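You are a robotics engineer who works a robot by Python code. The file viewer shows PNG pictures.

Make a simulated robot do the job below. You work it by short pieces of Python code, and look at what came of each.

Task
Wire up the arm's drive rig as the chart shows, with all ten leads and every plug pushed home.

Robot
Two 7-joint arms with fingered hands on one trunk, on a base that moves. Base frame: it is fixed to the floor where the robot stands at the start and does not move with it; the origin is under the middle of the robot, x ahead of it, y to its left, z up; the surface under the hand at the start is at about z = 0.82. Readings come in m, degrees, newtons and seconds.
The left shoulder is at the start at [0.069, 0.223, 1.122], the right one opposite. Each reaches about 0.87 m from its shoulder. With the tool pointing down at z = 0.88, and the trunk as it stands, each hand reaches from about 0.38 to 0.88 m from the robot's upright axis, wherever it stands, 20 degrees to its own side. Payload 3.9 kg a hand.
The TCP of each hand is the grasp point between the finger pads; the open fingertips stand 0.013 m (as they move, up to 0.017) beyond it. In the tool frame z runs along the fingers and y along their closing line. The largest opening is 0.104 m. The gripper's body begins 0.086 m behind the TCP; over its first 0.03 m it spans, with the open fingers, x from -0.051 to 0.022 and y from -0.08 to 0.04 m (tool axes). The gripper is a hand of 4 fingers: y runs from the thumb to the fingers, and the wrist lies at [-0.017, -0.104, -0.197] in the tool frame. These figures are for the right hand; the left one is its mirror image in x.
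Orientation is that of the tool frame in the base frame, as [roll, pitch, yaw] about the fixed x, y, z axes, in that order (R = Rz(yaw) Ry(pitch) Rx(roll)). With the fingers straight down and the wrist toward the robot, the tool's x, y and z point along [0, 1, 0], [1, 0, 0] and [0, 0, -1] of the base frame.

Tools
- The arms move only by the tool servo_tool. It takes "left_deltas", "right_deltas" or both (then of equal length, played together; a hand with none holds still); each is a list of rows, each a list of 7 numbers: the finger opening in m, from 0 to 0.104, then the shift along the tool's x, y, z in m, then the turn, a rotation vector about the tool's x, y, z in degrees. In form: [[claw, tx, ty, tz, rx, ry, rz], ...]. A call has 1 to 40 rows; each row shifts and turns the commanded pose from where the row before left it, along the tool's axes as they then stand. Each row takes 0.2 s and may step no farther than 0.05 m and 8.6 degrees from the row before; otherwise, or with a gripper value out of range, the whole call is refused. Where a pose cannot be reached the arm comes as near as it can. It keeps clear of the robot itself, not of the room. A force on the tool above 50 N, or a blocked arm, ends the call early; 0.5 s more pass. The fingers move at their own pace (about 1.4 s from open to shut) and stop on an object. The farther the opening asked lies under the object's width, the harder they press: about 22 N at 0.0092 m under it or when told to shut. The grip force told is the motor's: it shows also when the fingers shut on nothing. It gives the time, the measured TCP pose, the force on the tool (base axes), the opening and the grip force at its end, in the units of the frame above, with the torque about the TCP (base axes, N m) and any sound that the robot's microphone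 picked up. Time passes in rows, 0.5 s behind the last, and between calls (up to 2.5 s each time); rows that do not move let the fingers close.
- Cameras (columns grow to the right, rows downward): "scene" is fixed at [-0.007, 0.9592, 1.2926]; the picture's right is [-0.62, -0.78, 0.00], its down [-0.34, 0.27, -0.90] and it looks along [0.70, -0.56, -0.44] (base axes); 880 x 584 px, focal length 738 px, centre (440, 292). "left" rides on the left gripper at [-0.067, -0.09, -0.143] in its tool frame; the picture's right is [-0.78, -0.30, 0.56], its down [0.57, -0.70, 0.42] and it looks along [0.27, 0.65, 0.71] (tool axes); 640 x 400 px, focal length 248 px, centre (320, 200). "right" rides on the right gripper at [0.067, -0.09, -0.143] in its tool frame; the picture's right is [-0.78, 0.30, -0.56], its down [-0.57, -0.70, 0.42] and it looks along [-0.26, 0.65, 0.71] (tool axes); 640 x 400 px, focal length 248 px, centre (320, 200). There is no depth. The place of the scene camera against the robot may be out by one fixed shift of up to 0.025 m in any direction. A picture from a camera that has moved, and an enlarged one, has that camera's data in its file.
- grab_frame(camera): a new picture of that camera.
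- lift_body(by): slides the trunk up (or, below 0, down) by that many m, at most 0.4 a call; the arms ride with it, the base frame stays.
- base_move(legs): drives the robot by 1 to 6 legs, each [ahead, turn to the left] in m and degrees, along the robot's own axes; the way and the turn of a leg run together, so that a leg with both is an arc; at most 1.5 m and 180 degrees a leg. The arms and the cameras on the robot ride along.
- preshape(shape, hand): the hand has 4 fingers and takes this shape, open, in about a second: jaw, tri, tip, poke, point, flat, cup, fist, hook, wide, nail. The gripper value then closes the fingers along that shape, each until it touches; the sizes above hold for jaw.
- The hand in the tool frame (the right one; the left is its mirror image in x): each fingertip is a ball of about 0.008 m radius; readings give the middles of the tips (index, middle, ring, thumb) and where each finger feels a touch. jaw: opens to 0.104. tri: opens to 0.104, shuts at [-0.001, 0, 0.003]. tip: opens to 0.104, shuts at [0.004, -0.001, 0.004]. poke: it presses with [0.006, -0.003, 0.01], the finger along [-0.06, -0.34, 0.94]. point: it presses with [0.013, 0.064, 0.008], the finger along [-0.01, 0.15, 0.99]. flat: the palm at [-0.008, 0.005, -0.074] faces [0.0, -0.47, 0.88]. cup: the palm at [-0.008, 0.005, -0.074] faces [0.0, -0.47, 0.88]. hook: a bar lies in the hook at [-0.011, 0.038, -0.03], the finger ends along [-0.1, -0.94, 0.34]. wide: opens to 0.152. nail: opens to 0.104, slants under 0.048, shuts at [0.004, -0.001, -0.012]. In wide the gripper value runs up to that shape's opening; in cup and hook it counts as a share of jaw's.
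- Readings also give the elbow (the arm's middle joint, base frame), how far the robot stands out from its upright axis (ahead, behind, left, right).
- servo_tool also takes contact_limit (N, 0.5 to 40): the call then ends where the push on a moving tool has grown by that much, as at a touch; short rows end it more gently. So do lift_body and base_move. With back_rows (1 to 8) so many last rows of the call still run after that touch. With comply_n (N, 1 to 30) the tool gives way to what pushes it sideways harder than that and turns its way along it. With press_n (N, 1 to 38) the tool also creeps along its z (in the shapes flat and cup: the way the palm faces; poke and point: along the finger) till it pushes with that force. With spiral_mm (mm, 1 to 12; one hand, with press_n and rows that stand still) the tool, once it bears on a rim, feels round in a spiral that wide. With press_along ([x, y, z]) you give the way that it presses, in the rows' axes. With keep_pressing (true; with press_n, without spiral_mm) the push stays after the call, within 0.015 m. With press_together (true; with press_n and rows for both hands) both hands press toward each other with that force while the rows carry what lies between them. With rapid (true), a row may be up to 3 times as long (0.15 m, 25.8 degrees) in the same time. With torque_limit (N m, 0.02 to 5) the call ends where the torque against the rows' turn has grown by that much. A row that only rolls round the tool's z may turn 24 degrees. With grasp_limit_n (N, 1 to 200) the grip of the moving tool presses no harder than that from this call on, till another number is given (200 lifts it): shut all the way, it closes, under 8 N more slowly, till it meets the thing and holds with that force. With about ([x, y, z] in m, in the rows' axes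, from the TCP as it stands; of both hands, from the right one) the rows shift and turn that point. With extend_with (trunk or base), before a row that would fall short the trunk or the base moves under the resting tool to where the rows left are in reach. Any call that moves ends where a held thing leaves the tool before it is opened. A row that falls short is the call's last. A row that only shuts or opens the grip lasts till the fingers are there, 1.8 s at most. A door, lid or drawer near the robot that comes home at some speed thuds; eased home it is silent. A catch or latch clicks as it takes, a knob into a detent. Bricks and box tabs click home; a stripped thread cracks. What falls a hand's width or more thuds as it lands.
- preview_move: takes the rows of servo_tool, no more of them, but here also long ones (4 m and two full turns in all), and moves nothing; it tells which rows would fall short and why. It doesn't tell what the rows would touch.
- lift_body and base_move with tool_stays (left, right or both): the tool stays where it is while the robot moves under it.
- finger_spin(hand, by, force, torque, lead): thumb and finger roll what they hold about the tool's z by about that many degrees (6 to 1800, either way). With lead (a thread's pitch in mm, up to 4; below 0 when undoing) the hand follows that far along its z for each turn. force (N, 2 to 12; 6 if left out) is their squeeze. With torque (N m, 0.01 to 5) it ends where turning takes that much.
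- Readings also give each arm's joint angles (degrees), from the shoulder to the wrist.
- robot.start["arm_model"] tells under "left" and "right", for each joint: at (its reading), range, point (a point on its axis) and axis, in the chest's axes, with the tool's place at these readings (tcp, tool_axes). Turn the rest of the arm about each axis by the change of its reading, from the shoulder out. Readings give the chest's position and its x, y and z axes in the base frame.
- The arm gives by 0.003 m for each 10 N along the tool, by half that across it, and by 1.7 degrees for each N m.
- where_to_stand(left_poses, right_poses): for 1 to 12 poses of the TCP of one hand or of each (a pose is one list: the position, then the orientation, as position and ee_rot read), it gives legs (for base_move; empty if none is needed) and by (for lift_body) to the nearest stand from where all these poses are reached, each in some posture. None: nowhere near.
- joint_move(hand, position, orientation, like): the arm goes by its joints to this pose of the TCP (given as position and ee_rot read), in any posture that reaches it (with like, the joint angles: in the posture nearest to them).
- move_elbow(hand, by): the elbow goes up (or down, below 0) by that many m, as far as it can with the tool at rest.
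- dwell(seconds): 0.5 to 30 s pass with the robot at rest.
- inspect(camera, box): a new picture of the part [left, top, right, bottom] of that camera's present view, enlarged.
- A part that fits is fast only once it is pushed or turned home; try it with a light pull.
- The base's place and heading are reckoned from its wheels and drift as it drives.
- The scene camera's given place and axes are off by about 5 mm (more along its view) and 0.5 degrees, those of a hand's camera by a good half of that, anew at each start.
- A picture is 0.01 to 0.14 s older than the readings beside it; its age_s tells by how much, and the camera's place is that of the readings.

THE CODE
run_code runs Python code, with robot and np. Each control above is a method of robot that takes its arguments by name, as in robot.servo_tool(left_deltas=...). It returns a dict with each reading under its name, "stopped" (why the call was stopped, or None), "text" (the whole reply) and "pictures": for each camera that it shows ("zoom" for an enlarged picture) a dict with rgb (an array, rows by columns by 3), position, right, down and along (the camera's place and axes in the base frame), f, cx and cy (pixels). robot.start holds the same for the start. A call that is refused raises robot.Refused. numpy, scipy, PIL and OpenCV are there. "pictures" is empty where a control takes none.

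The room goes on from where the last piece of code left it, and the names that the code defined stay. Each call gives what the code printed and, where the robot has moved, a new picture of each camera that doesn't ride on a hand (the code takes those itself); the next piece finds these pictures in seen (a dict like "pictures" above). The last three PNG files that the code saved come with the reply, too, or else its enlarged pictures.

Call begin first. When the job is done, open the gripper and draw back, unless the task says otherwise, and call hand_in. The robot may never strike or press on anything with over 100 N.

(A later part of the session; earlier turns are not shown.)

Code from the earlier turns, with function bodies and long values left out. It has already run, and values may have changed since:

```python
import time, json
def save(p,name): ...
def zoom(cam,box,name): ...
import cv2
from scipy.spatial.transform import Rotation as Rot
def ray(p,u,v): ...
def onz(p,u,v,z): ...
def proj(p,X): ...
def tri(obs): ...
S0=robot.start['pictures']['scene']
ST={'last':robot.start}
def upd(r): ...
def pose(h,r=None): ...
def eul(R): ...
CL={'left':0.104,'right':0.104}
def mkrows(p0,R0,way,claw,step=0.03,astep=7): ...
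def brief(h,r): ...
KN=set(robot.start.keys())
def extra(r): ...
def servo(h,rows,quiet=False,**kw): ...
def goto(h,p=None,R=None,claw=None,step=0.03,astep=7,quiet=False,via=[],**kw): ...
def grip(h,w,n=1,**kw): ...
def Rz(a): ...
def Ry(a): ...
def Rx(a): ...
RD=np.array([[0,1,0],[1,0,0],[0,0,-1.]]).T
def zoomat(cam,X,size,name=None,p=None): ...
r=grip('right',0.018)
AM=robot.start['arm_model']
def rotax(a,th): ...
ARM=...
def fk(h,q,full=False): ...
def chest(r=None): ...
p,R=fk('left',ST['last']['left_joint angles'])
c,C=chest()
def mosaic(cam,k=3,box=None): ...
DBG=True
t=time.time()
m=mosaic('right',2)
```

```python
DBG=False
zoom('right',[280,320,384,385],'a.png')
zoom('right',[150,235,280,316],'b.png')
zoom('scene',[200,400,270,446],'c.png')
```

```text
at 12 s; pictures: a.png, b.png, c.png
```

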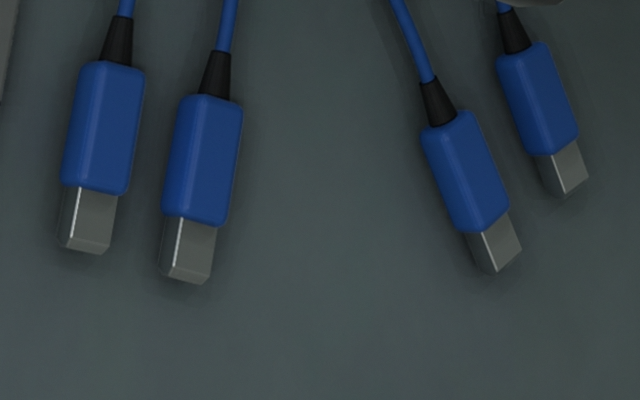

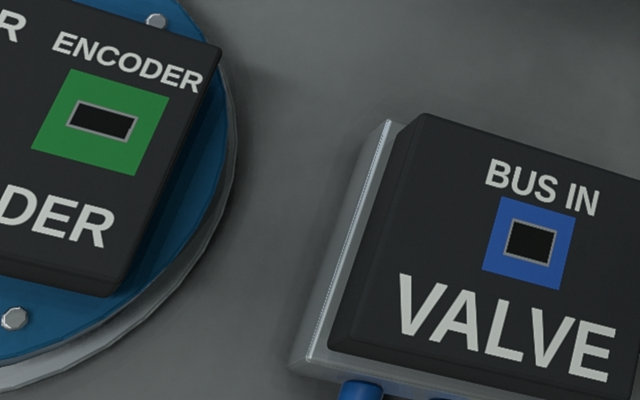

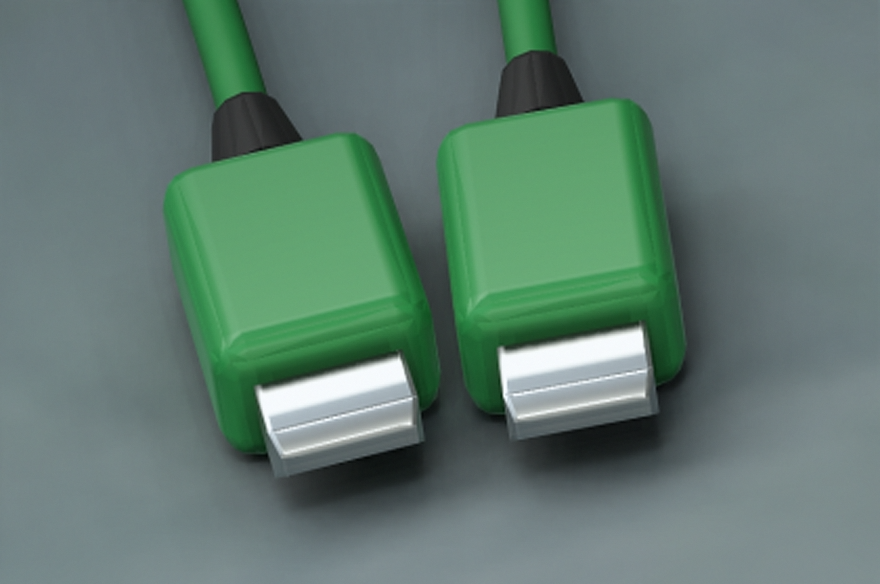

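```python
from scipy import ndimage as ndi
def score(rgb,col):
    a=rgb.astype(np.float32);r,g,b=a[...,0],a[...,1],a[...,2]
    if col=='o': return r-0.5*(g+b)
    if col=='g': return g-0.5*(r+b)
    return b-0.5*(r+g)
def cmask(rgb,col):
    hsv=cv2.cvtColor(np.ascontiguousarray(rgb),cv2.COLOR_RGB2HSV);h,s,v=hsv[...,0],hsv[...,1],hsv[...,2]
    if col=='o': return (h<22)&(h>3)&(s>120)&(v>50)
    if col=='g': return (h>52)&(h<82)&(s>85)&(v>35)
    return (h>104)&(h<120)&(s>110)&(v>40)
def refine_quad(sc,q,rad=3.0):
    lines=[];res=[]
    c=q.mean(0)
    for i in range(4):
        a,b=q[i],q[(i+1)%4];d=(b-a)/np.linalg.norm(b-a);n=np.array([d[1],-d[0]])
        if n@(a-c)<0:n=-n
        ts=np.linspace(0.2,0.8,15);s=np.linspace(-rad,rad,25)
        P=a[None,None]+(b-a)*ts[:,None,None]+n*s[None,:,None]
        V=ndi.map_coordinates(sc,[P[...,1],P[...,0]],order=1)
        lo=V[:,-3:].mean();hi=V[:,:3].mean()
        if hi-lo<8: return None,9
        off=-rad+((V-lo)/(hi-lo)).clip(-0.2,1.2)[:,:].mean(1)*2*rad*25/24-rad/24
        k=np.polyfit(ts,off,1);res.append(np.std(off-np.polyval(k,ts)))
        p0=a+n*k[1];p1=b+n*(k[0]+k[1]);lines.append(np.cross([*p0,1],[*p1,1]))
    out=[]
    for i in range(4):
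        x=np.cross(lines[i-1],lines[i]);out.append(x[:2]/x[2])
    return np.array(out),max(res)
def quads(p,amin=150):
    rgb=p['rgb'];out=[]
    for col in 'ogb':
        mk=cmask(rgb,col).astype(np.uint8);sc=score(rgb,col)
        cs,hi=cv2.findContours(mk,cv2.RETR_CCOMP,cv2.CHAIN_APPROX_NONE)
        for i,c in enumerate(cs):
            if hi[0][i][3]>=0 or hi[0][i][2]<0: continue
            A=cv2.contourArea(c)
            if A<amin: continue
            hull=cv2.convexHull(c)
            if A/cv2.contourArea(hull)<0.9: continue
            ap=cv2.approxPolyDP(hull,0.035*cv2.arcLength(hull,True),True)
            if len(ap)!=4: continue
            q=ap[:,0].astype(float)
            if q.min()<3 or q[:,0].max()>rgb.shape[1]-4 or q[:,1].max()>rgb.shape[0]-4: continue
            rad=float(np.clip(np.sqrt(A)/14,2,5))
            for _ in range(2):
                q,e=refine_quad(sc,q,rad)
                if q is None: break
            if q is None or e>0.5: continue
            x=np.cross(np.cross([*q[0],1],[*q[2],1]),np.cross([*q[1],1],[*q[3],1]))
            out.append(dict(col=col,c=x[:2]/x[2]+0.5,q=q+0.5,e=e))
    return out
sm=mosaic('scene',4,[330,200,700,440]);Qs=quads(sm)
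for q in sorted(Qs,key=lambda q:q['c'][0]):
    X=onz(sm,*q['c'],0.88);cs=np.array([onz(sm,*x,0.88) for x in q['q']])
    print(q['col'],q['c'],X,np.linalg.norm(cs-np.roll(cs,1,0),axis=1),round(q['e'],2))
Q=quads(m)
for q in Q: print(q['col'],q['c'],onz(m,*q['c'],0.885),round(q['e'],2))
print(sm['f'],sm['cx'],sm['cy'],sm['rgb'].shape)
```

```text
b [145.2281 499.0533] [0.6376 0.5566 0.88  ] [0.0211 0.0246 0.0212 0.0245] 0.04
b [325.299  401.6841] [0.6556 0.4781 0.88  ] [0.0211 0.0244 0.0212 0.0244] 0.04
o [426.1617 438.0591] [0.6169 0.4688 0.88  ] [0.0212 0.0245 0.0212 0.0244] 0.02
b [446.2312 336.3161] [0.6691 0.4194 0.88  ] [0.021  0.0246 0.0213 0.0246] 0.05
g [545.3465 369.5103] [0.6304 0.41   0.88  ] [0.0211 0.0246 0.0212 0.0245] 0.03
o [573.4972 813.2399] [0.4397 0.5629 0.88  ] [0.0213 0.0245 0.0213 0.0245] 0.03
b [592.0199 257.4989] [0.6871 0.3409 0.88  ] [0.0212 0.0244 0.0211 0.0245] 0.03
g [677.3493 734.4424] [0.4496 0.5196 0.88  ] [0.0213 0.0244 0.0212 0.0244] 0.04
o [688.9388 286.9867] [0.6485 0.3315 0.88  ] [0.0212 0.0245 0.0212 0.0245] 0.03
b [690.9443 204.0142] [0.7006 0.2822 0.88  ] [0.0212 0.0246 0.0212 0.0247] 0.04
g [786.091  231.1135] [0.662  0.2727 0.88  ] [0.0211 0.0246 0.0211 0.0247] 0.05
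b [811.6577 138.8536] [0.7186 0.2037 0.88  ] [0.0211 0.0244 0.0211 0.0245] 0.03
o [876.2586 583.3714] [0.4712 0.4253 0.88  ] [0.0213 0.0245 0.0213 0.0246] 0.08
b [893.5671  94.172 ] [0.7323 0.145  0.88  ] [0.021  0.0241 0.0212 0.0251] 0.09
o [903.818  163.2433] [0.6801 0.1943 0.88  ] [0.021  0.0242 0.0214 0.0248] 0.1
g [956.9036 522.1398] [0.4812 0.3819 0.88  ] [0.0213 0.0244 0.0212 0.0245] 0.03
g [984.9083 116.7735] [0.6935 0.1353 0.88  ] [0.0211 0.0246 0.0211 0.0248] 0.04
o [1113.6405  403.158 ] [0.5028 0.2875 0.88  ] [0.0213 0.0245 0.0213 0.0246] 0.02
g [1177.9712  354.3288] [0.5128 0.2442 0.88  ] [0.0212 0.0244 0.0212 0.0245] 0.04
b [1331.3128  237.9972] [0.5394 0.1281 0.88  ] [0.0213 0.0244 0.0213 0.0245] 0.03
o [262.6532 497.0312] [0.495  0.2807 0.885 ] 0.02
o [528.7342 384.435 ] [0.6726 0.1868 0.885 ] 0.05
o [360.4316 309.0572] [0.6406 0.3225 0.885 ] 0.04
o [133.4365 207.3534] [0.6089 0.4577 0.885 ] 0.04
g [341.7016 519.3842] [0.5049 0.2382 0.885 ] 0.04
g [ 52.2834 437.5267] [0.4735 0.3735 0.885 ] 0.04
g [588.2112 411.1118] [0.6862 0.1284 0.885 ] 0.07
g [438.0461 343.8244] [0.6543 0.2646 0.885 ] 0.03
g [239.4273 254.8175] [0.6225 0.4001 0.885 ] 0.04
b [515.4263 568.3988] [0.5315 0.1237 0.885 ] 0.04
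b [595.5293 376.9366] [0.7254 0.1373 0.885 ] 0.04
b [539.2177 349.7877] [0.7115 0.1958 0.885 ] 0.03
b [454.2977 308.6959] [0.6932 0.2737 0.885 ] 0.04
b [382.0435 273.8204] [0.6796 0.3316 0.885 ] 0.05
b [270.5452 219.9941] [0.6613 0.409  0.885 ] 0.03
b [173.6008 173.1138] [0.6477 0.4668 0.885 ] 0.03
2954.0 440.0 368.0 (1168, 1760, 3)
at 12 s; pictures: 041_zoom.png, 042_zoom.png, 043_zoom.png
```

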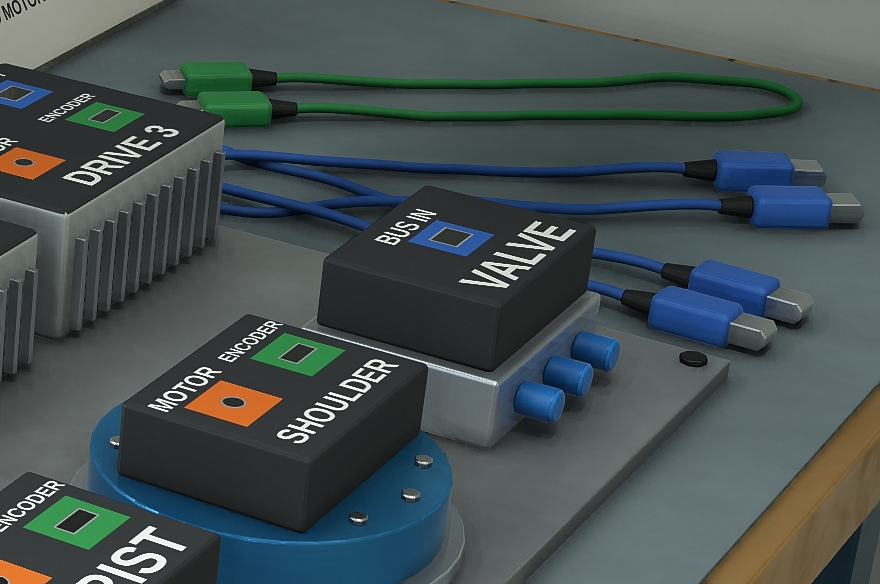

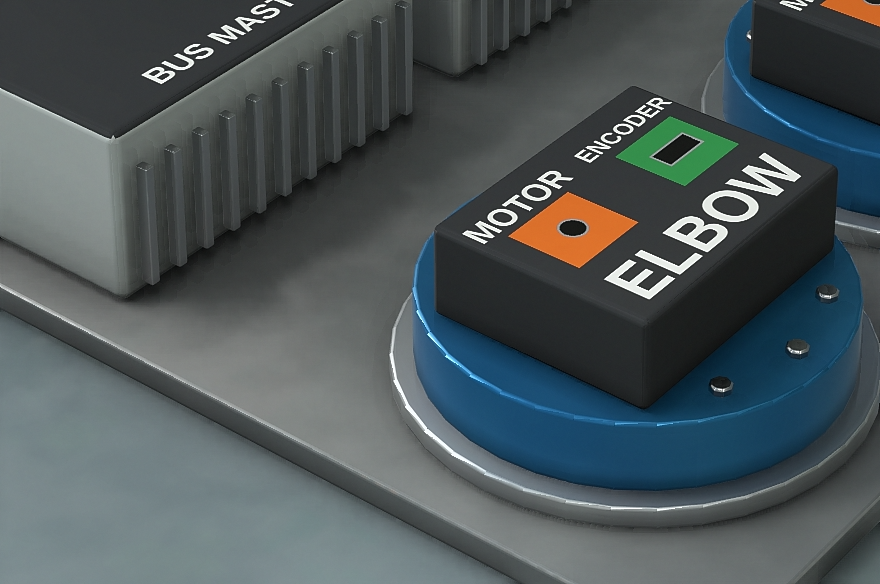

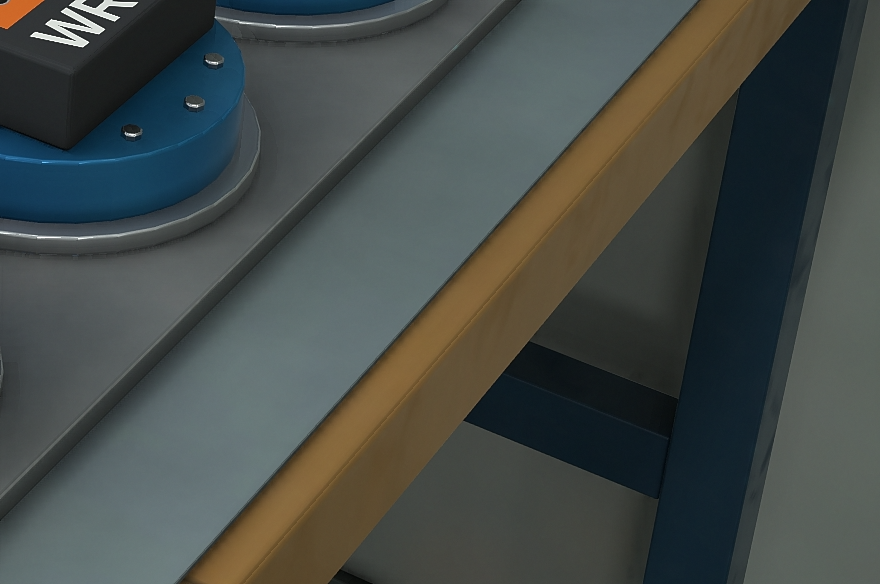

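```python
names=['M_out','D1_in','D1_mot','D1_out','D1_enc','E_mot','D2_in','E_enc','D2_mot','D2_out','D2_enc','D3_in','W_mot','D3_out','D3_mot','W_enc','D3_enc','S_mot','S_enc','V_in']
Qs=sorted(Qs,key=lambda q:q['c'][0])
SC={n:q for n,q in zip(names,Qs)}
SOCK={n:onz(sm,*q['c'],0.88)+np.array([-0.007,-0.007,0.005]) for n,q in SC.items()}
COL={n:q['col'] for n,q in SC.items()}
YAW=12.9
def unit(a): a=np.array(a,float); return a/np.linalg.norm(a)
def pinchframe(h):
    s=1 if h=='right' else -1
    y=unit([s*0.24,0.97,0.02]);z=unit(np.array([0,0,1.])-y*y[2]);x=np.cross(y,z)
    return np.array([s*0.0043,-0.001,0.0035]),np.array([x,y,z]).T
def toolpose(h,c,a,y,alpha):
    # c pinch point, a plug axis, y pinch line (thumb->index)
    s=1 if h=='right' else -1
    a=unit(a);y=unit(y-a*(a@y));G=np.array([np.cross(y,a),y,a]).T
    RP=G@Ry(-s*alpha)
    o,P=pinchframe(h);R=RP@P.T
    return np.array(c)-R@o,R
def pickpose(h,c,yaw,alpha=45):
    d=Rz(yaw)@[1,0,0];s=1 if h=='right' else -1
    return toolpose(h,c,d,-s*np.cross([0,0,1],d),alpha)
def inspose(h,c,yaw,alpha=45):
    # yaw: the horizontal direction in which the fingers point
    d=Rz(yaw)@[1,0,0];s=1 if h=='right' else -1
    return toolpose(h,c,[0,0,-1],s*np.cross([0,0,1],d),alpha)
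def ik(h,p,R,q0,it=60,margin=3,center=0.0):
    q=np.array(q0,float);lo=ARM[h]['rng'][:,0]+margin;hi=ARM[h]['rng'][:,1]-margin
    for k in range(it):
        pp,RR,pts,axs=fk(h,q,True)
        e=np.r_[p-pp,0.25*Rot.from_matrix(R@RR.T).as_rotvec()]
        if np.linalg.norm(e)<3e-4 and (center==0 or k>it//2): break
        J=np.vstack([np.cross(axs,pp-pts).T,0.25*axs.T])
        act=np.ones(7)
        for _ in range(3):
            Ja=J*act;Ji=Ja.T@np.linalg.inv(Ja@Ja.T+4e-4*np.eye(6));dq=Ji@e
            if center and k<=it//2:
                x=(q-(lo+hi)/2)/((hi-lo)/2);dq+=(np.eye(7)-Ji@Ja)@(-center*x**5*act)
            bad=((q<=lo)&(dq<0))|((q>=hi)&(dq>0))
            if not bad.any(): break
            act[bad]=0
        mx=np.abs(dq).max()
        if mx>0.4:dq*=0.4/mx
        q=np.clip(q+np.degrees(dq),lo,hi)
    return q,np.linalg.norm(e)
def margin(h,q): return float(np.min(np.minimum(q-ARM[h]['rng'][:,0],ARM[h]['rng'][:,1]-q)))
rs=np.random.RandomState(0)
def iks(h,p,R,n=10):
    out=[]
    for i in range(n):
        rg=ARM[h]['rng'];q0=rg.mean(1)+(rs.rand(7)-0.5)*(rg[:,1]-rg[:,0])*0.7
        q,e=ik(h,p,R,q0,80,center=0.2)
        if e<1e-3 and all(np.abs(q-o).max()>30 for o in out): out.append(q)
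    return sorted(out,key=lambda q:-margin(h,q))
for n,X in SOCK.items(): print(n,Rz(-YAW)@X)
np.set_printoptions(precision=0)
for X in ([0.5,-0.25,-0.21],[0.5,0,-0.21],[0.5,0.25,-0.21],[0.7,-0.2,-0.21],[0.7,0,-0.21],[0.7,0.2,-0.21]):
    p,R=inspose('right',X,0);print('ins',X,[(q,round(margin('right',q))) for q in iks('right',p,R)[:3]])
for X in ([0.6,-0.3,-0.29],[0.6,0.2,-0.29],[0.8,0,-0.29]):
  for yaw in (-135,-90,-45,0,45,90,135,180):
    p,R=pickpose('right',X,yaw);print('pick',X,yaw,[(q,round(margin('right',q))) for q in iks('right',p,R)[:3]])
np.set_printoptions(precision=4)
```

```text
M_out [0.7374 0.3949 0.885 ]
D1_in [0.7374 0.3144 0.885 ]
D1_mot [0.6976 0.3139 0.885 ]
D1_out [0.7375 0.2542 0.885 ]
D1_enc [0.6977 0.2537 0.885 ]
E_mot [0.5458 0.4453 0.885 ]
D2_in [0.7375 0.1737 0.885 ]
E_enc [0.5458 0.4009 0.885 ]
D2_mot [0.6977 0.1731 0.885 ]
D2_out [0.7376 0.1134 0.885 ]
D2_enc [0.6978 0.1128 0.885 ]
D3_in [0.7375 0.0328 0.885 ]
W_mot [0.5459 0.3041 0.885 ]
D3_out [ 0.7378 -0.0274  0.885 ]
D3_mot [0.6979 0.0323 0.885 ]
W_enc [0.5459 0.2596 0.885 ]
D3_enc [ 0.6978 -0.0282  0.885 ]
S_mot [0.546  0.1627 0.885 ]
S_enc [0.546  0.1183 0.885 ]
V_in [ 0.546  -0.0008  0.885 ]
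ins [0.5, -0.25, -0.21] [(array([-16.,  70.,   5., 118., -75.,  34.,  87.]), 26), (array([ -16.,  122.,   -0.,  124., -149.,  -13., -158.]), 14), (array([-40., 103.,  12., 134.,  39.,   2., -10.]), 10)]
ins [0.5, 0, -0.21] [(array([  7.,  14., -36., 135.,  12., -68., -43.]), 9), (array([ 37.,  57., -61., 137.,  10., -48.,   7.]), 7)]
ins [0.5, 0.25, -0.21] [(array([ 84.,  18., -92., 102.,  11., -56.,  43.]), 41), (array([ 45.,   1., -65.,  99.,  -3., -63.,   0.]), 24)]
ins [0.7, -0.2, -0.21] [(array([ 41.,  62., -42.,  81., -68.,  31.,  85.]), 63), (array([  29.,   35.,   -4.,   79., -104.,   56.,   87.]), 58), (array([ 27.,  26.,  -3., 100.,  56., -65., -73.]), 44)]
ins [0.7, 0, -0.21] [(array([  44.,   29.,  -27.,   80., -122.,   44.,  116.]), 42), (array([ 37.,  16., -27.,  96.,  34., -54., -49.]), 39), (array([ 107.,   45., -114.,   84., -142.,    4., -147.]), 22)]
ins [0.7, 0.2, -0.21] [(array([ 80.,  18., -84.,  71.,  26., -28.,  18.]), 41), (array([  68.,   10.,  -48.,   56., -134.,   35.,  142.]), 30), (array([ 62.,   7., -56.,  69.,  23., -39., -14.]), 30)]
pick [0.6, -0.3, -0.29] -135 []
pick [0.6, -0.3, -0.29] -90 [(array([ 82.,   2., 105.,  22.,  58., 112.,  16.]), 3)]
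pick [0.6, -0.3, -0.29] -45 [(array([  92.,   42., -113.,   69.,  -98.,   96.,   27.]), 19), (array([  92.,   44., -114.,   92.,   83.,  -97., -132.]), 18), (array([  35.,  -17.,   13.,   68.,  -68., -105.,  158.]), 6)]
pick [0.6, -0.3, -0.29] 0 [(array([  79.,   68.,  -95.,  104., -136.,   84.,    4.]), 28), (array([  9.,  -2.,  -8., 102., -43., -86., 124.]), 21), (array([  8.,  -7.,   8., 117., 140.,  84., -79.]), 16)]
pick [0.6, -0.3, -0.29] 45 [(array([  1.,  14.,  -1., 115.,   3., -68.,  82.]), 29), (array([   9.,   70.,  -17.,  109., -144.,   51.,  -68.]), 20), (array([  93.,   86., -136.,  116.,   -2.,  -36., -169.]), 3)]
pick [0.6, -0.3, -0.29] 90 [(array([ 11.,  32.,   8., 100.,  60., -72.,  32.]), 43), (array([ 32.,  84., -49., 103., 102., -25.,  42.]), 41), (array([  75.,   87., -115.,   96.,   19.,   15.,  133.]), 32)]
pick [0.6, -0.3, -0.29] 135 [(array([ 61.,  59., -91.,  40., -18.,  75., 133.]), 38), (array([ 43.,  49., -21.,  57., 103., -87., -15.]), 28), (array([ 81.,  14., 129.,  57., 116., 105., 105.]), 10)]
pick [0.6, -0.3, -0.29] 180 []
pick [0.6, 0.2, -0.29] -135 []
pick [0.6, 0.2, -0.29] -90 []
pick [0.6, 0.2, -0.29] -45 []
pick [0.6, 0.2, -0.29] 0 []
pick [0.6, 0.2, -0.29] 45 [(array([ 103.,    1., -105.,   63., -119.,   67.,   -7.]), 24), (array([ 41., -13., -56.,  68., -19., -85., 143.]), 10)]
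pick [0.6, 0.2, -0.29] 90 [(array([ 39.,   4., -50.,  84.,  11., -58.,  96.]), 27), (array([  69.,   23.,  -70.,   75., -137.,   43.,  -73.]), 27), (array([ 114.,   11., -141.,   82.,   -3.,  -16., -134.]), 6)]
pick [0.6, 0.2, -0.29] 135 [(array([ 71.,  16., -68.,  60., 101., -42.,  27.]), 39), (array([  89.,   14., -121.,   49.,   12.,   32.,  153.]), 19)]
pick [0.6, 0.2, -0.29] 180 []
pick [0.8, 0, -0.29] -135 []
pick [0.8, 0, -0.29] -90 []
pick [0.8, 0, -0.29] -45 []
pick [0.8, 0, -0.29] 0 []
pick [0.8, 0, -0.29] 45 [(array([  87.,   21.,  -98.,   42., -121.,   43.,  -42.]), 40), (array([ 51.,  -0., -30.,  49., -10., -58., 121.]), 23), (array([ 53., -20.,  12.,  43., -44., -50., 105.]), 3)]
pick [0.8, 0, -0.29] 90 [(array([ 72.,  25., -74.,  47.,  85., -28.,  62.]), 45), (array([ 59.,   6., -16.,  40.,  41., -47.,  44.]), 29), (array([ 86., -12., 129.,  41., 134.,  45., 160.]), 11)]
pick [0.8, 0, -0.29] 135 []
pick [0.8, 0, -0.29] 180 []
at 12 s; pictures: none, as the robot has not moved
```

```python
def preview(h,way,step=0.03,astep=7,show=True):
    p0,R0=pose(h);rows=mkrows(p0,R0,way,CL[h],step,astep)
    if len(rows)>40: rows=mkrows(p0,R0,way,CL[h],step*2,astep*2)
    r=robot.preview_move(**{h+'_deltas':rows[:40]})
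    if show: print(len(rows),r['text'])
    return r
p,R=inspose('right',SOCK['D3_mot']+[-0.03,0,0.12],YAW)
r=preview('right',[(p,R)]);print(r)
print(ST['last']['right_joint angles'])
```

```text
14 every row is in reach
right fingertips at the last pose, as now bent (base frame): [[0.639, 0.204, 1.005], [0.62, 0.175, 1.05], [0.628, 0.168, 1.068], [0.645, 0.17, 1.006]]
{'stopped': None, 'text': 'every row is in reach\nright fingertips at the last pose, as now bent (base frame): [[0.639, 0.204, 1.005], [0.62, 0.175, 1.05], [0.628, 0.168, 1.068], [0.645, 0.17, 1.006]]', 'every row is in reach': '', 'right fingertips at the last pose, as now bent (base frame)': [[0.639, 0.204, 1.005], [0.62, 0.175, 1.05], [0.628, 0.168, 1.068], [0.645, 0.17, 1.006]], 'pictures': {}}
[99.2, 21.8, -53.5, 81.3, -120.1, 102.4, -108.5]
at 12 s; pictures: scene
```

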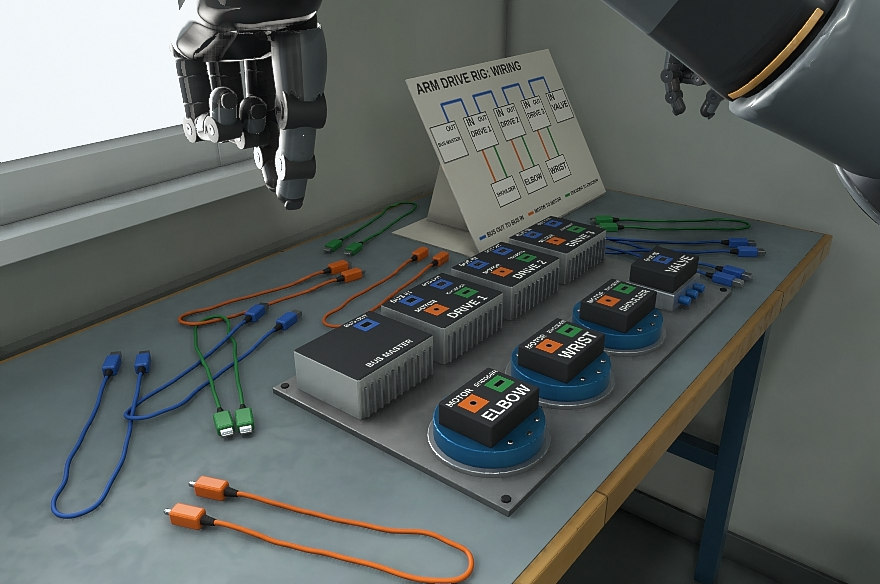

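```python
VIEWS=[]
def view(h,name=None,k=2,store=True,socks=None):
    m=mosaic(h,k);socks=socks or SOCK
    Q=quads(m);obs={}
    for q in Q:
        X=onz(m,*q['c'],socks['V_in'][2])
        n=min((n for n in socks if COL[n]==q['col']),key=lambda n:np.linalg.norm(socks[n]-X))
        if np.linalg.norm(socks[n]-X)<0.022: obs[n]=q
    v=dict(h=h,cam={k_:m[k_] for k_ in m if k_!='rgb'},obs=obs,pose=pose(h),q=ST['last'][h+'_joint angles'])
    if store: VIEWS.append(v)
    if name: save(m,name)
    print(h,'sees',list(obs))
    return v,m
view('right')
r=goto('right',p,R);print(r['right_joint angles'],r['right_elbow'])
upd(robot.dwell(seconds=0.5))
v,m=view('right','a.png')
```

```text
right sees ['S_mot', 'D3_mot', 'D2_mot', 'D1_mot', 'S_enc', 'W_enc', 'D3_enc', 'D2_enc', 'D1_enc', 'V_in', 'D3_out', 'D3_in', 'D2_out', 'D2_in', 'D1_out', 'D1_in']
right p [0.6428 0.1873 1.0085] rot [165.7, 42.9, 173.7] F [1.1, 0.0, 1.0] w 0.0191 g 0.1 stop None {"right joints allow a turn about the tool's z of": [10.0, 0.0]}
[134.3, 16.8, -132.8, 73.1, -111.6, -11.6, -144.0] [0.3077, -0.1354, 1.3304]
right sees ['D3_mot', 'D2_mot', 'D3_enc', 'D2_enc', 'D1_enc', 'S_enc', 'D3_out', 'D3_in', 'D2_out', 'D2_in', 'D1_out']
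at 17 s; pictures: scene, a.png
```

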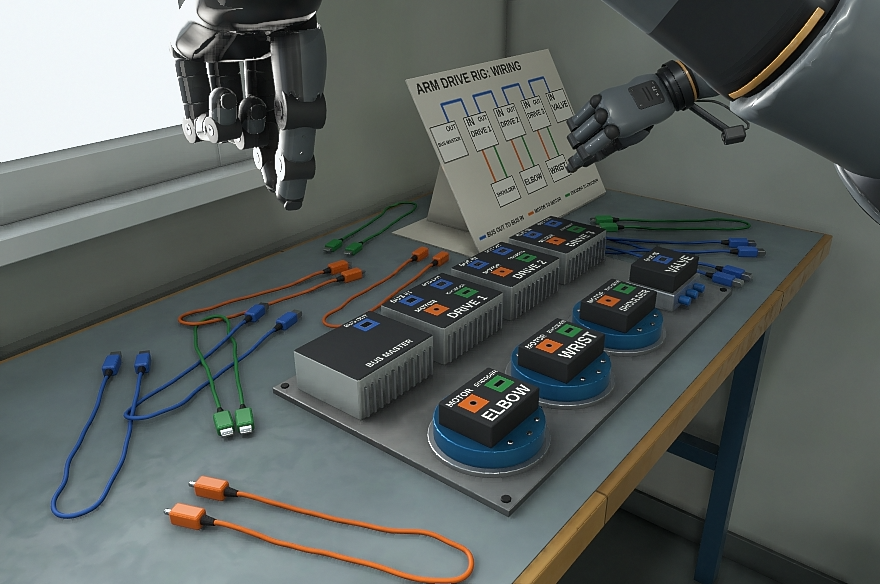

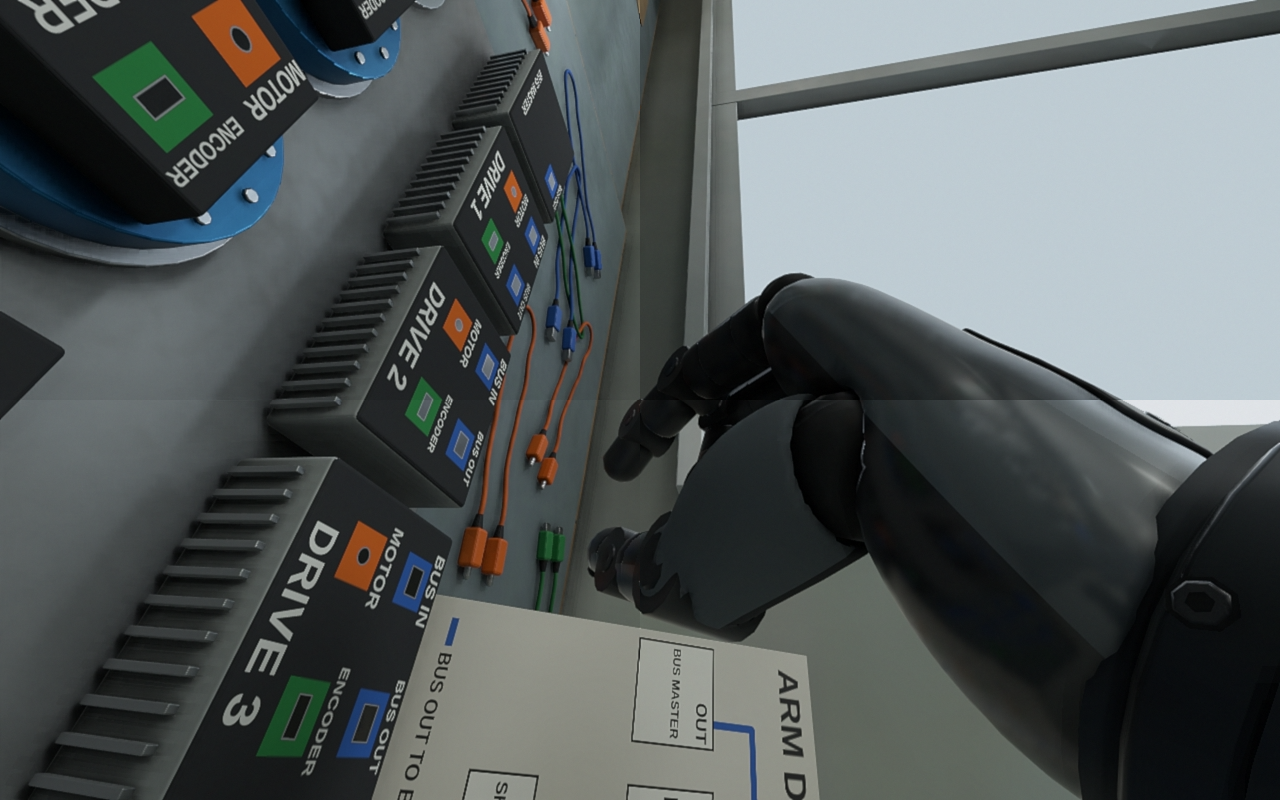

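```python
def safe_goto(h,p,R,via=[],settle=True,**kw):
    r=preview(h,list(via)+[(p,R)],show=False)
    if not r['text'].startswith('every row is in reach'):
        print('NOT REACHED:',r['text']);return None
    r=goto(h,p,R,via=via,quiet=True,**kw)
    if settle and not r['stopped']: r=upd(robot.dwell(seconds=0.5))
    pp,RR=pose(h)
    print(h,'err mm',(pp-p)*1000,'deg',round(np.degrees(Rot.from_matrix(RR@R.T).magnitude()),2),'q',r[h+'_joint angles'],'F',r.get(h+'_mean force',r[h+'_ft_force']),'w',r[h+'_grip_width'],r['stopped'])
    return r
for p,R in [inspose('right',SOCK['D2_mot']+[0,0,0.07],YAW),
            inspose('right',SOCK['D2_mot']+[-0.06,0,0.13],YAW+15,25),
            inspose('right',SOCK['S_mot']+[0.0,0,0.12],YAW+10,10),
            pickpose('right',SOCK['S_mot']+[0.08,0,0.12],YAW+90,80),
            pickpose('right',SOCK['S_mot']+[0.08,-0.1,0.08],YAW+90,55)]:
    if safe_goto('right',p,R): v,m=view('right','a.png')
```

```text
NOT REACHED: right hand would fall short: row 3, 4, 5 (row 3: the arm would meet the robot's body; short by 0.03 m and 0.0 degrees; another posture of the arm reaches the last pose; with extend_with the robot looks for a place from which the rows are in reach)
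right fingertips at the last pose, as now bent (base frame): [[0.636, 0.341, 0.956], [0.617, 0.312, 1.001], [0.625, 0.305, 1.019], [0.643, 0.307, 0.957]]
NOT REACHED: right hand would fall short: row 3, 4, 5, 6 (row 3: the arm would meet the robot's body; short by 0.026 m and 4.0 degrees; another posture of the arm reaches the last pose; with extend_with the robot looks for a place from which the rows are in reach)
right fingertips at the last pose, as now bent (base frame): [[0.572, 0.34, 1.016], [0.576, 0.315, 1.067], [0.591, 0.313, 1.081], [0.587, 0.309, 1.017]]
NOT REACHED: right hand would fall short: row 3, 4, 5, 6 (row 3: the arm would meet the robot's body; short by 0.03 m and 6.0 degrees; another posture of the arm reaches the last pose; with extend_with the robot looks for a place from which the rows are in reach)
right fingertips at the last pose, as now bent (base frame): [[0.488, 0.296, 1.006], [0.502, 0.276, 1.057], [0.52, 0.274, 1.068], [0.501, 0.264, 1.007]]
NOT REACHED: right hand would fall short: row 3, 4, 5, 6, 7, 8, 9, 10, 11, 12, 13, 14, 15 (row 3: the arm would meet the robot's body; short by 0.008 m and 7.0 degrees; another posture of the arm reaches the last pose; with extend_with the robot looks for a place from which the rows are in reach)
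right fingertips at the last pose, as now bent (base frame): [[0.591, 0.284, 1.006], [0.573, 0.257, 1.052], [0.569, 0.237, 1.057], [0.557, 0.276, 1.007]]
NOT REACHED: right hand would fall short: row 7, 8, 9, 10, 11, 12, 13, 14, 15, 16, 17 (row 7: the arm would meet the robot's body; short by 0.003 m and 3.0 degrees; another posture of the arm reaches the last pose; with extend_with the robot looks for a place from which the rows are in reach)
right fingertips at the last pose, as now bent (base frame): [[0.591, 0.184, 0.965], [0.577, 0.14, 0.998], [0.573, 0.12, 0.994], [0.557, 0.176, 0.967]]
at 17 s; pictures: scene
```

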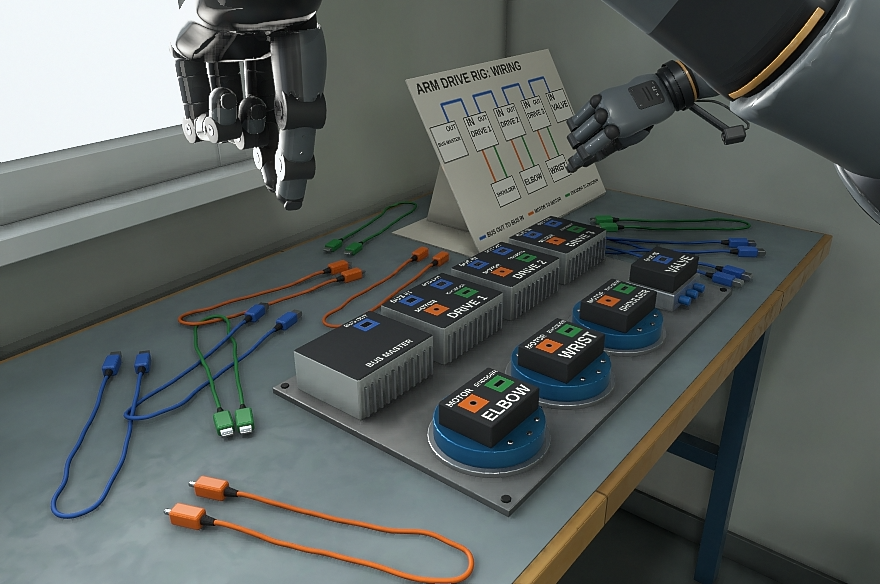

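```python
p,R=inspose('right',[0.50,-0.15,1.15],YAW)
safe_goto('right',p,R)
c,C=chest()
np.set_printoptions(precision=0)
for h,s in (('right',-1),('left',1)):
    for X in ([0.5,s*0.2,0.0],[0.55,s*0.15,-0.1]):
        p,R=inspose(h,X,0,30);print(h,X,[(q,round(margin(h,q))) for q in iks(h,p,R,20)[:5]])
np.set_printoptions(precision=4)
print(ST['last']['left_joint angles'])
```

```text
NOT REACHED: right hand would fall short: row 11, 12, 13, 14 (row 11: joint 3, 5 at its end (1 is at the shoulder); short by 0.014 m and 0.0 degrees; another posture of the arm reaches the last pose; with extend_with the robot looks for a place from which the rows are in reach)
right fingertips at the last pose, as now bent (base frame): [[0.496, -0.133, 1.151], [0.477, -0.163, 1.196], [0.485, -0.169, 1.214], [0.502, -0.168, 1.152]]
right [0.5, -0.2, 0.0] [(array([ 46., 106., -30., 114., -47.,  48., 115.]), 30), (array([ 78., 108., -64., 116., -45.,  46., 112.]), 28), (array([  9., 122.,  -2., 115., -24.,  39.,  99.]), 25), (array([-20., 112.,  47., 126., 128., -44., -43.]), 18), (array([ 28.,  79.,   8., 131., 102., -69., -30.]), 13)]
right [0.55, -0.15, -0.1] [(array([ 53.,  87., -45., 111., -70.,  42., 125.]), 33), (array([ 89.,  94., -89., 113., -54.,  30., 115.]), 31), (array([-43., 130.,  50., 123., 123., -20., -42.]), 17), (array([ 36.,  77., -22., 131.,  84., -53., -27.]), 13), (array([-36., 135.,  27., 115.,  -1.,  18.,  75.]), 12)]
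left [0.5, 0.2, 0.0] [(array([ 57., 107., -42., 115., -45.,  47., 114.]), 29), (array([ 98., 109., -85., 117., -45.,  46., 112.]), 27), (array([  9., 121.,  -1., 115., -25.,  40., 100.]), 26), (array([ 29.,  76.,   8., 131., 100., -72., -30.]), 13), (array([101., 111., -75., 133., 124., -44., -42.]), 11)]
left [0.55, 0.15, -0.1] [(array([ 59.,  89., -53., 111., -67.,  39., 123.]), 33), (array([ 90.,  94., -90., 113., -54.,  30., 114.]), 31), (array([-43., 130.,  50., 123., 123., -20., -42.]), 17), (array([ 32.,  69., -16., 130.,  80., -60., -28.]), 14), (array([-33., 136.,  23., 116.,   5.,  18.,  70.]), 11)]
[24.5, 98.7, 12.6, 48.1, 94.5, -93.0, -33.2]
at 17 s; pictures: scene
```

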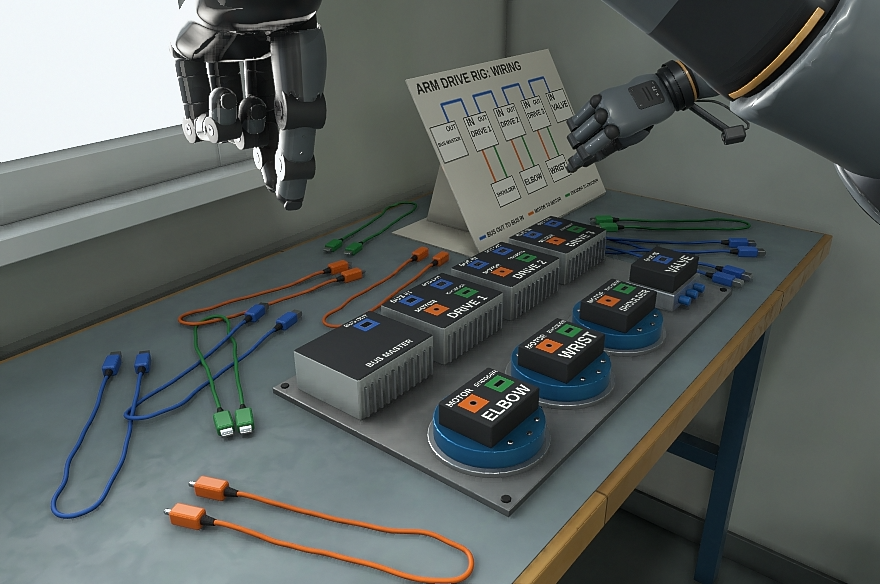

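```python
p,R=inspose('right',[0.56,0.02,1.13],YAW,30)
safe_goto('right',p,R)
r=upd(robot.lift_body(by=0.2));brief('right',r)
def jm(h,q=None,p=None,R=None):
    if p is None:
        c,C=chest();p,R=fk(h,q);p=C@p+c;R=C@R
    kw={} if q is None else dict(like=[float(x) for x in q])
    r=upd(robot.joint_move(hand=h,position=[float(x) for x in p],orientation=[float(x) for x in eul(R)],**kw))
    brief(h,r);print(r[h+'_joint angles']);return r
qh,e=ik('right',np.array([0.5,-0.2,0.0]),RD,[-7,69,41,110,76,-91,4],80,center=0.1);print(qh,e)
try:
    jm('right',qh)
except robot.Refused as e: print(e)
```

```text
right err mm [-0.251  -1.2343  1.4634] deg 0.24 q [161.8, 40.0, -146.8, 97.3, -144.7, -33.4, -102.6] F [-0.01, -0.11, -0.02] w 0.0191 None
right p [0.5619 0.02   1.335 ] rot [171.2, 28.9, 177.1] F [0.4, -0.2, -0.2] w 0.0191 g 0.1 stop None {}
[ 68.9262  89.5178 -36.6352 134.1428  83.9908 -86.1866  63.885 ] 0.00010180227886026573
right p [0.4887 0.1111 1.4965] rot [-28.0, -20.4, -40.0] F [0.8, -0.2, -0.2] w 0.0191 g 0.1 stop stopped (right hand): the arm was blocked; the commanded pose is now the measured one {'the right forearm leant on something, up to 30 N': '', 'stops so far': 1, 'stopped (right hand)': 'the arm was blocked; the commanded pose is now the measured one'}
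[119.5, 60.2, -111.7, 116.7, -56.3, -49.6, -30.0]
at 26 s; pictures: scene
```

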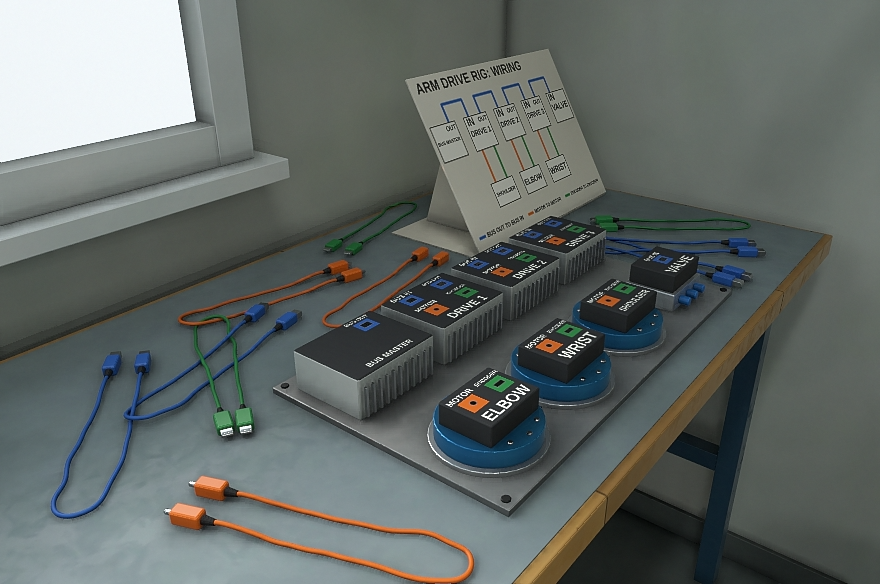

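```python
print(ST['last']['text'])
c,C=chest();p,R,pts,axs=fk('right',ST['last']['right_joint angles'],True);print(pts@C.T+c)
save(robot.grab_frame(camera='right')['pictures']['right'],'a.png')
save(robot.grab_frame(camera='left')['pictures']['left'],'b.png')
```

```text
t: 26.4
left_position: [0.3989, 0.75, 1.3502]
left_ee_rot: [179.9, 0.0, 90.0]
left_ft_force: [1.2, 0.9, -0.4]
left_torque: [-0.02, 0.03, 0.02]
left_grip_width: 0.0198
left_grasp_force: 0.1
left_shape: tip
left_fingertips: [[-0.0073, 0.0174, 0.0043], [0.0108, -0.0033, -0.0457], [0.0299, -0.0064, -0.0537], [-0.0005, -0.0177, 0.0029]]
left_joint angles: [25.0, 98.9, 12.0, 48.0, 94.7, -93.0, -33.3]
left_elbow: [0.1199, 0.5029, 1.3928]
right_position: [0.4887, 0.1111, 1.4965]
right_ee_rot: [-28.0, -20.4, -40.0]
right_ft_force: [0.8, -0.2, -0.2]
right_torque: [-0.02, -0.01, -0.04]
right_grip_width: 0.0191
right_grasp_force: 0.1
right_shape: tip
right_fingertips: [[0.0072, 0.0153, 0.0042], [-0.0109, -0.0029, -0.0465], [-0.0304, -0.0071, -0.0544], [-0.0001, -0.018, 0.0013]]
right_joint angles: [119.5, 60.2, -111.7, 116.7, -56.3, -49.6, -30.0]
right_elbow: [0.2936, -0.3508, 1.5037]
the right forearm leant on something, up to 30 N
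trunk travel left (down, up): [-0.775, 0.165]
robot x, y, heading: [0.0015, 0.0009, -0.1]
stands out: [0.532, 0.235, 0.814, 0.427]
chest position: [-0.0006, 0.0026, 1.3206]
chest axes: [[1.0, 0.0001, 0.0001], [-0.0001, 1.0, -0.001], [-0.0001, 0.001, 1.0]]
stops so far: 1
stopped (right hand): the arm was blocked; the commanded pose is now the measured one
[[ 0.0692 -0.1511  1.3209]
 [ 0.0871 -0.2115  1.3502]
 [ 0.1424 -0.2588  1.3975]
 [ 0.293  -0.3497  1.5019]
 [ 0.3601 -0.266   1.4664]
 [ 0.3917 -0.0471  1.3735]
 [ 0.4174 -0.0037  1.3954]]
at 26 s; pictures: a.png, b.png
```

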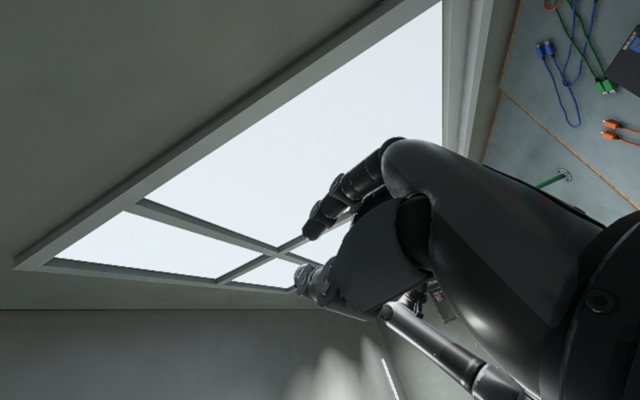

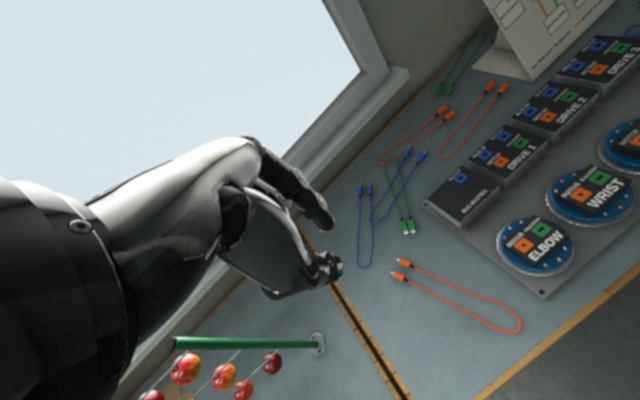

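```python
p,R=pickpose('left',[0.50,0.62,1.36],-100,10)
if safe_goto('left',p,R):
    m=mosaic('left',2);save(m,'a.png')
    print(proj(m,pts@C.T+c))
```

```text
NOT REACHED: left hand would fall short: row 2, 3, 4, 5, 6, 7, 8, 9, 10, 11, 12 (row 2: the arm is stretched; short by 0.005 m and 3.0 degrees; no clear posture reaches the last pose from here; with extend_with the robot looks for a place from which the rows are in reach)
left fingertips at the last pose, as now bent (base frame): [[0.519, 0.615, 1.359], [0.503, 0.67, 1.354], [0.497, 0.682, 1.339], [0.484, 0.622, 1.36]]
at 26 s; pictures: scene
```

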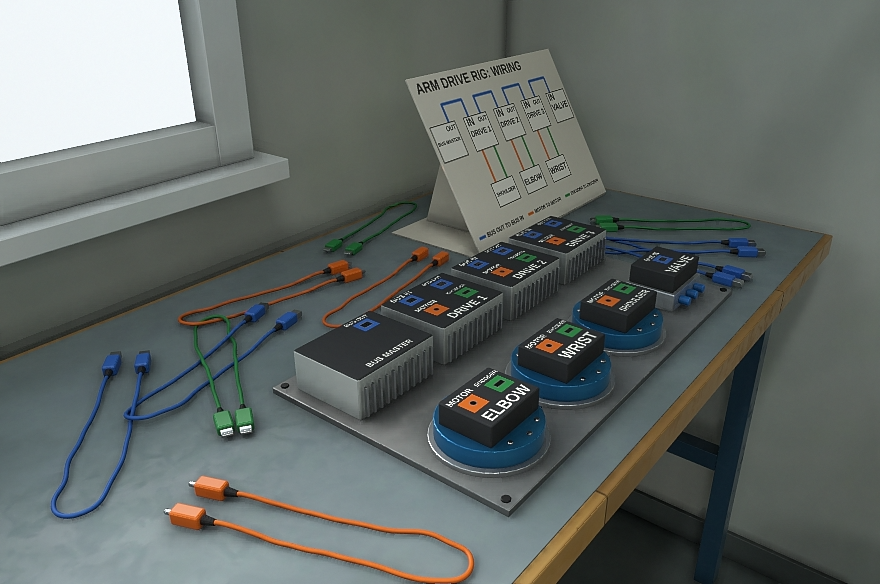

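```python
p,R=pickpose('left',[0.50,0.45,1.30],-90,15)
if safe_goto('left',p,R,via=[(np.array([0.45,0.55,1.32]),RD)]):
    m=mosaic('left',2);save(m,'a.png')
    print(proj(m,pts@C.T+c))
```

```text
left err mm [ 0.2321 -0.4214 -0.8415] deg 0.14 q [5.2, 61.5, 37.9, 90.7, 115.5, -87.3, 43.9] F [0.28, -0.11, -0.29] w 0.0198 None
[[1607.1489 1479.7562]
 [1622.3954 1360.776 ]
 [1621.5855 1185.8081]
 [1582.5821  853.9729]
 [1444.9954  763.2207]
 [1247.7325  744.5616]
 [1258.4733  700.2486]]
at 31 s; pictures: scene, a.png
```

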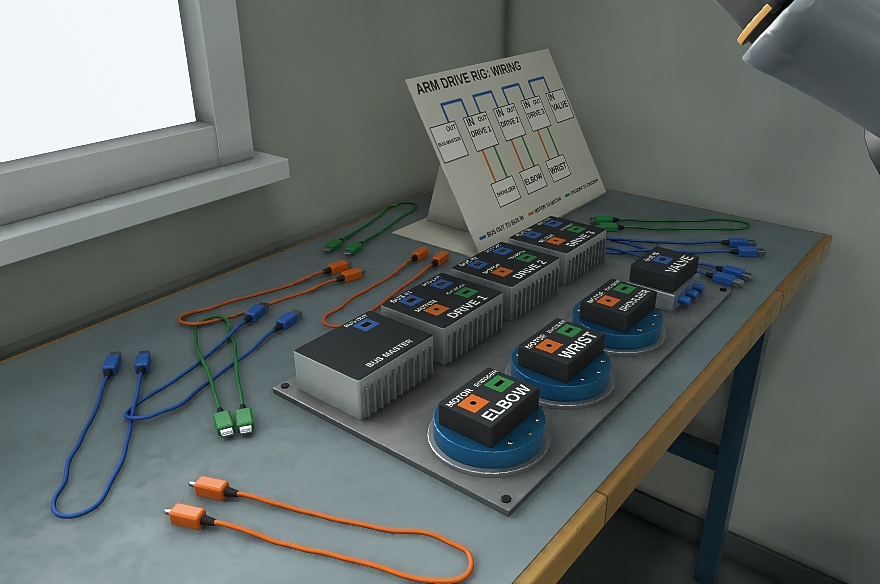

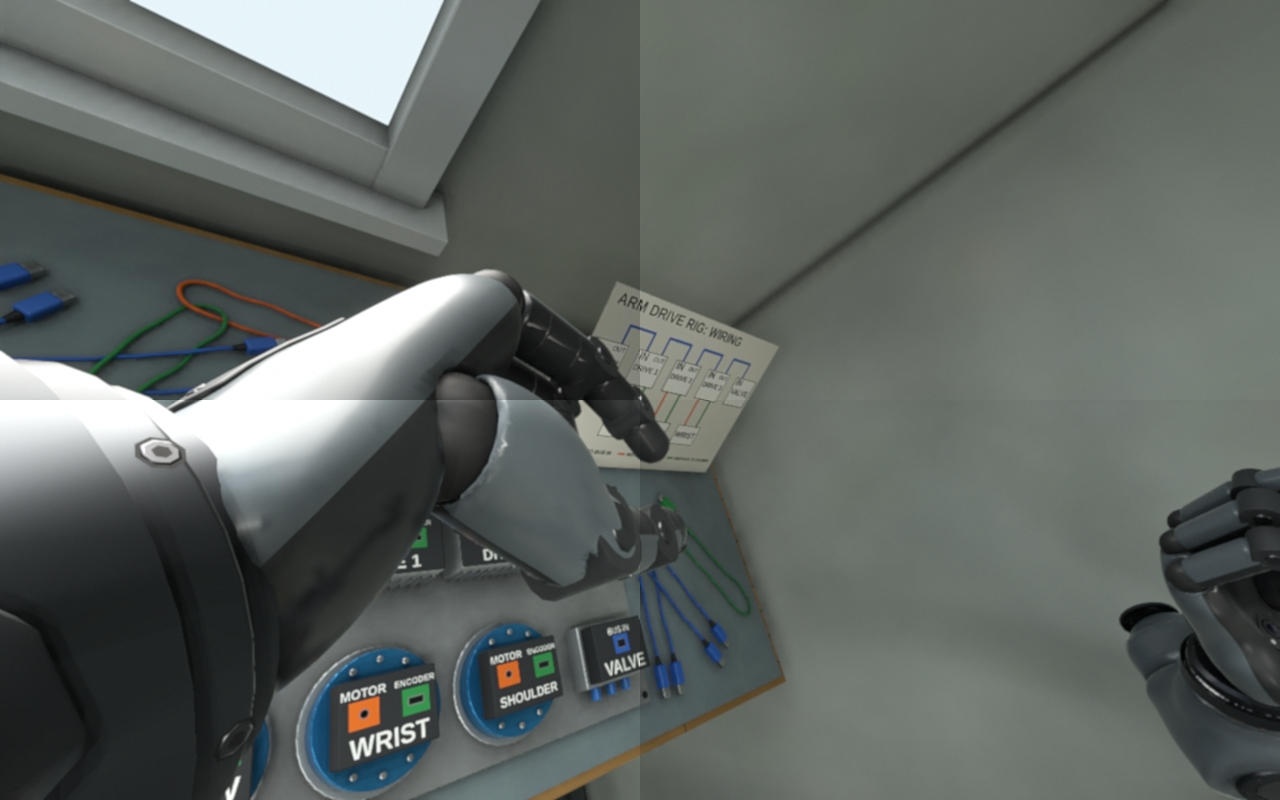

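```python
def line2d(p,u,v):
    o,d=ray(p,u,v);return o[:2],unit(d[:2])
Ls=[line2d(S0,510,10),line2d(m,950,163),line2d(VIEWS[0]['cam'],1100,140),line2d(VIEWS[0]['cam'],950,238),line2d(m,1160,3)]
A=np.zeros((2,2));b=np.zeros(2)
for o,d in Ls: M=np.eye(2)-np.outer(d,d);A+=M;b+=M@o
X=np.linalg.solve(A,b);print(X,(Rz(-YAW)@np.r_[X,0]))
print('elbow',Rz(-YAW)@np.array([0.2936,-0.3508,1.5]))
print('table corner',Rz(-YAW)@onz(m,784,681,0.82))
print('chart top',Rz(-YAW)@tri([(m,618,282),(VIEWS[0]['cam'],681,27)])[0],Rz(-YAW)@tri([(m,778,345),(VIEWS[0]['cam'],953,267)])[0])
print('chart bottom',Rz(-YAW)@onz(m,708,471,0.82),Rz(-YAW)@onz(VIEWS[0]['cam'],525,310,0.82))
print('sill',Rz(-YAW)@tri([(m,446,241),(S0,289,160)])[0])
```

```text
[ 1.2344 -0.2181] [ 1.1546 -0.4881  0.    ]
elbow [ 0.2079 -0.4075  1.5   ]
table corner [ 0.427  -0.4082  0.82  ]
chart top [0.973  0.0471 1.0882] [ 0.9854 -0.3821  1.0844]
chart bottom [ 0.8346 -0.3927  0.82  ] [0.8316 0.0441 0.82  ]
sill [1.0613 0.2288 0.9806]
at 31 s; pictures: none, as the robot has not moved
```

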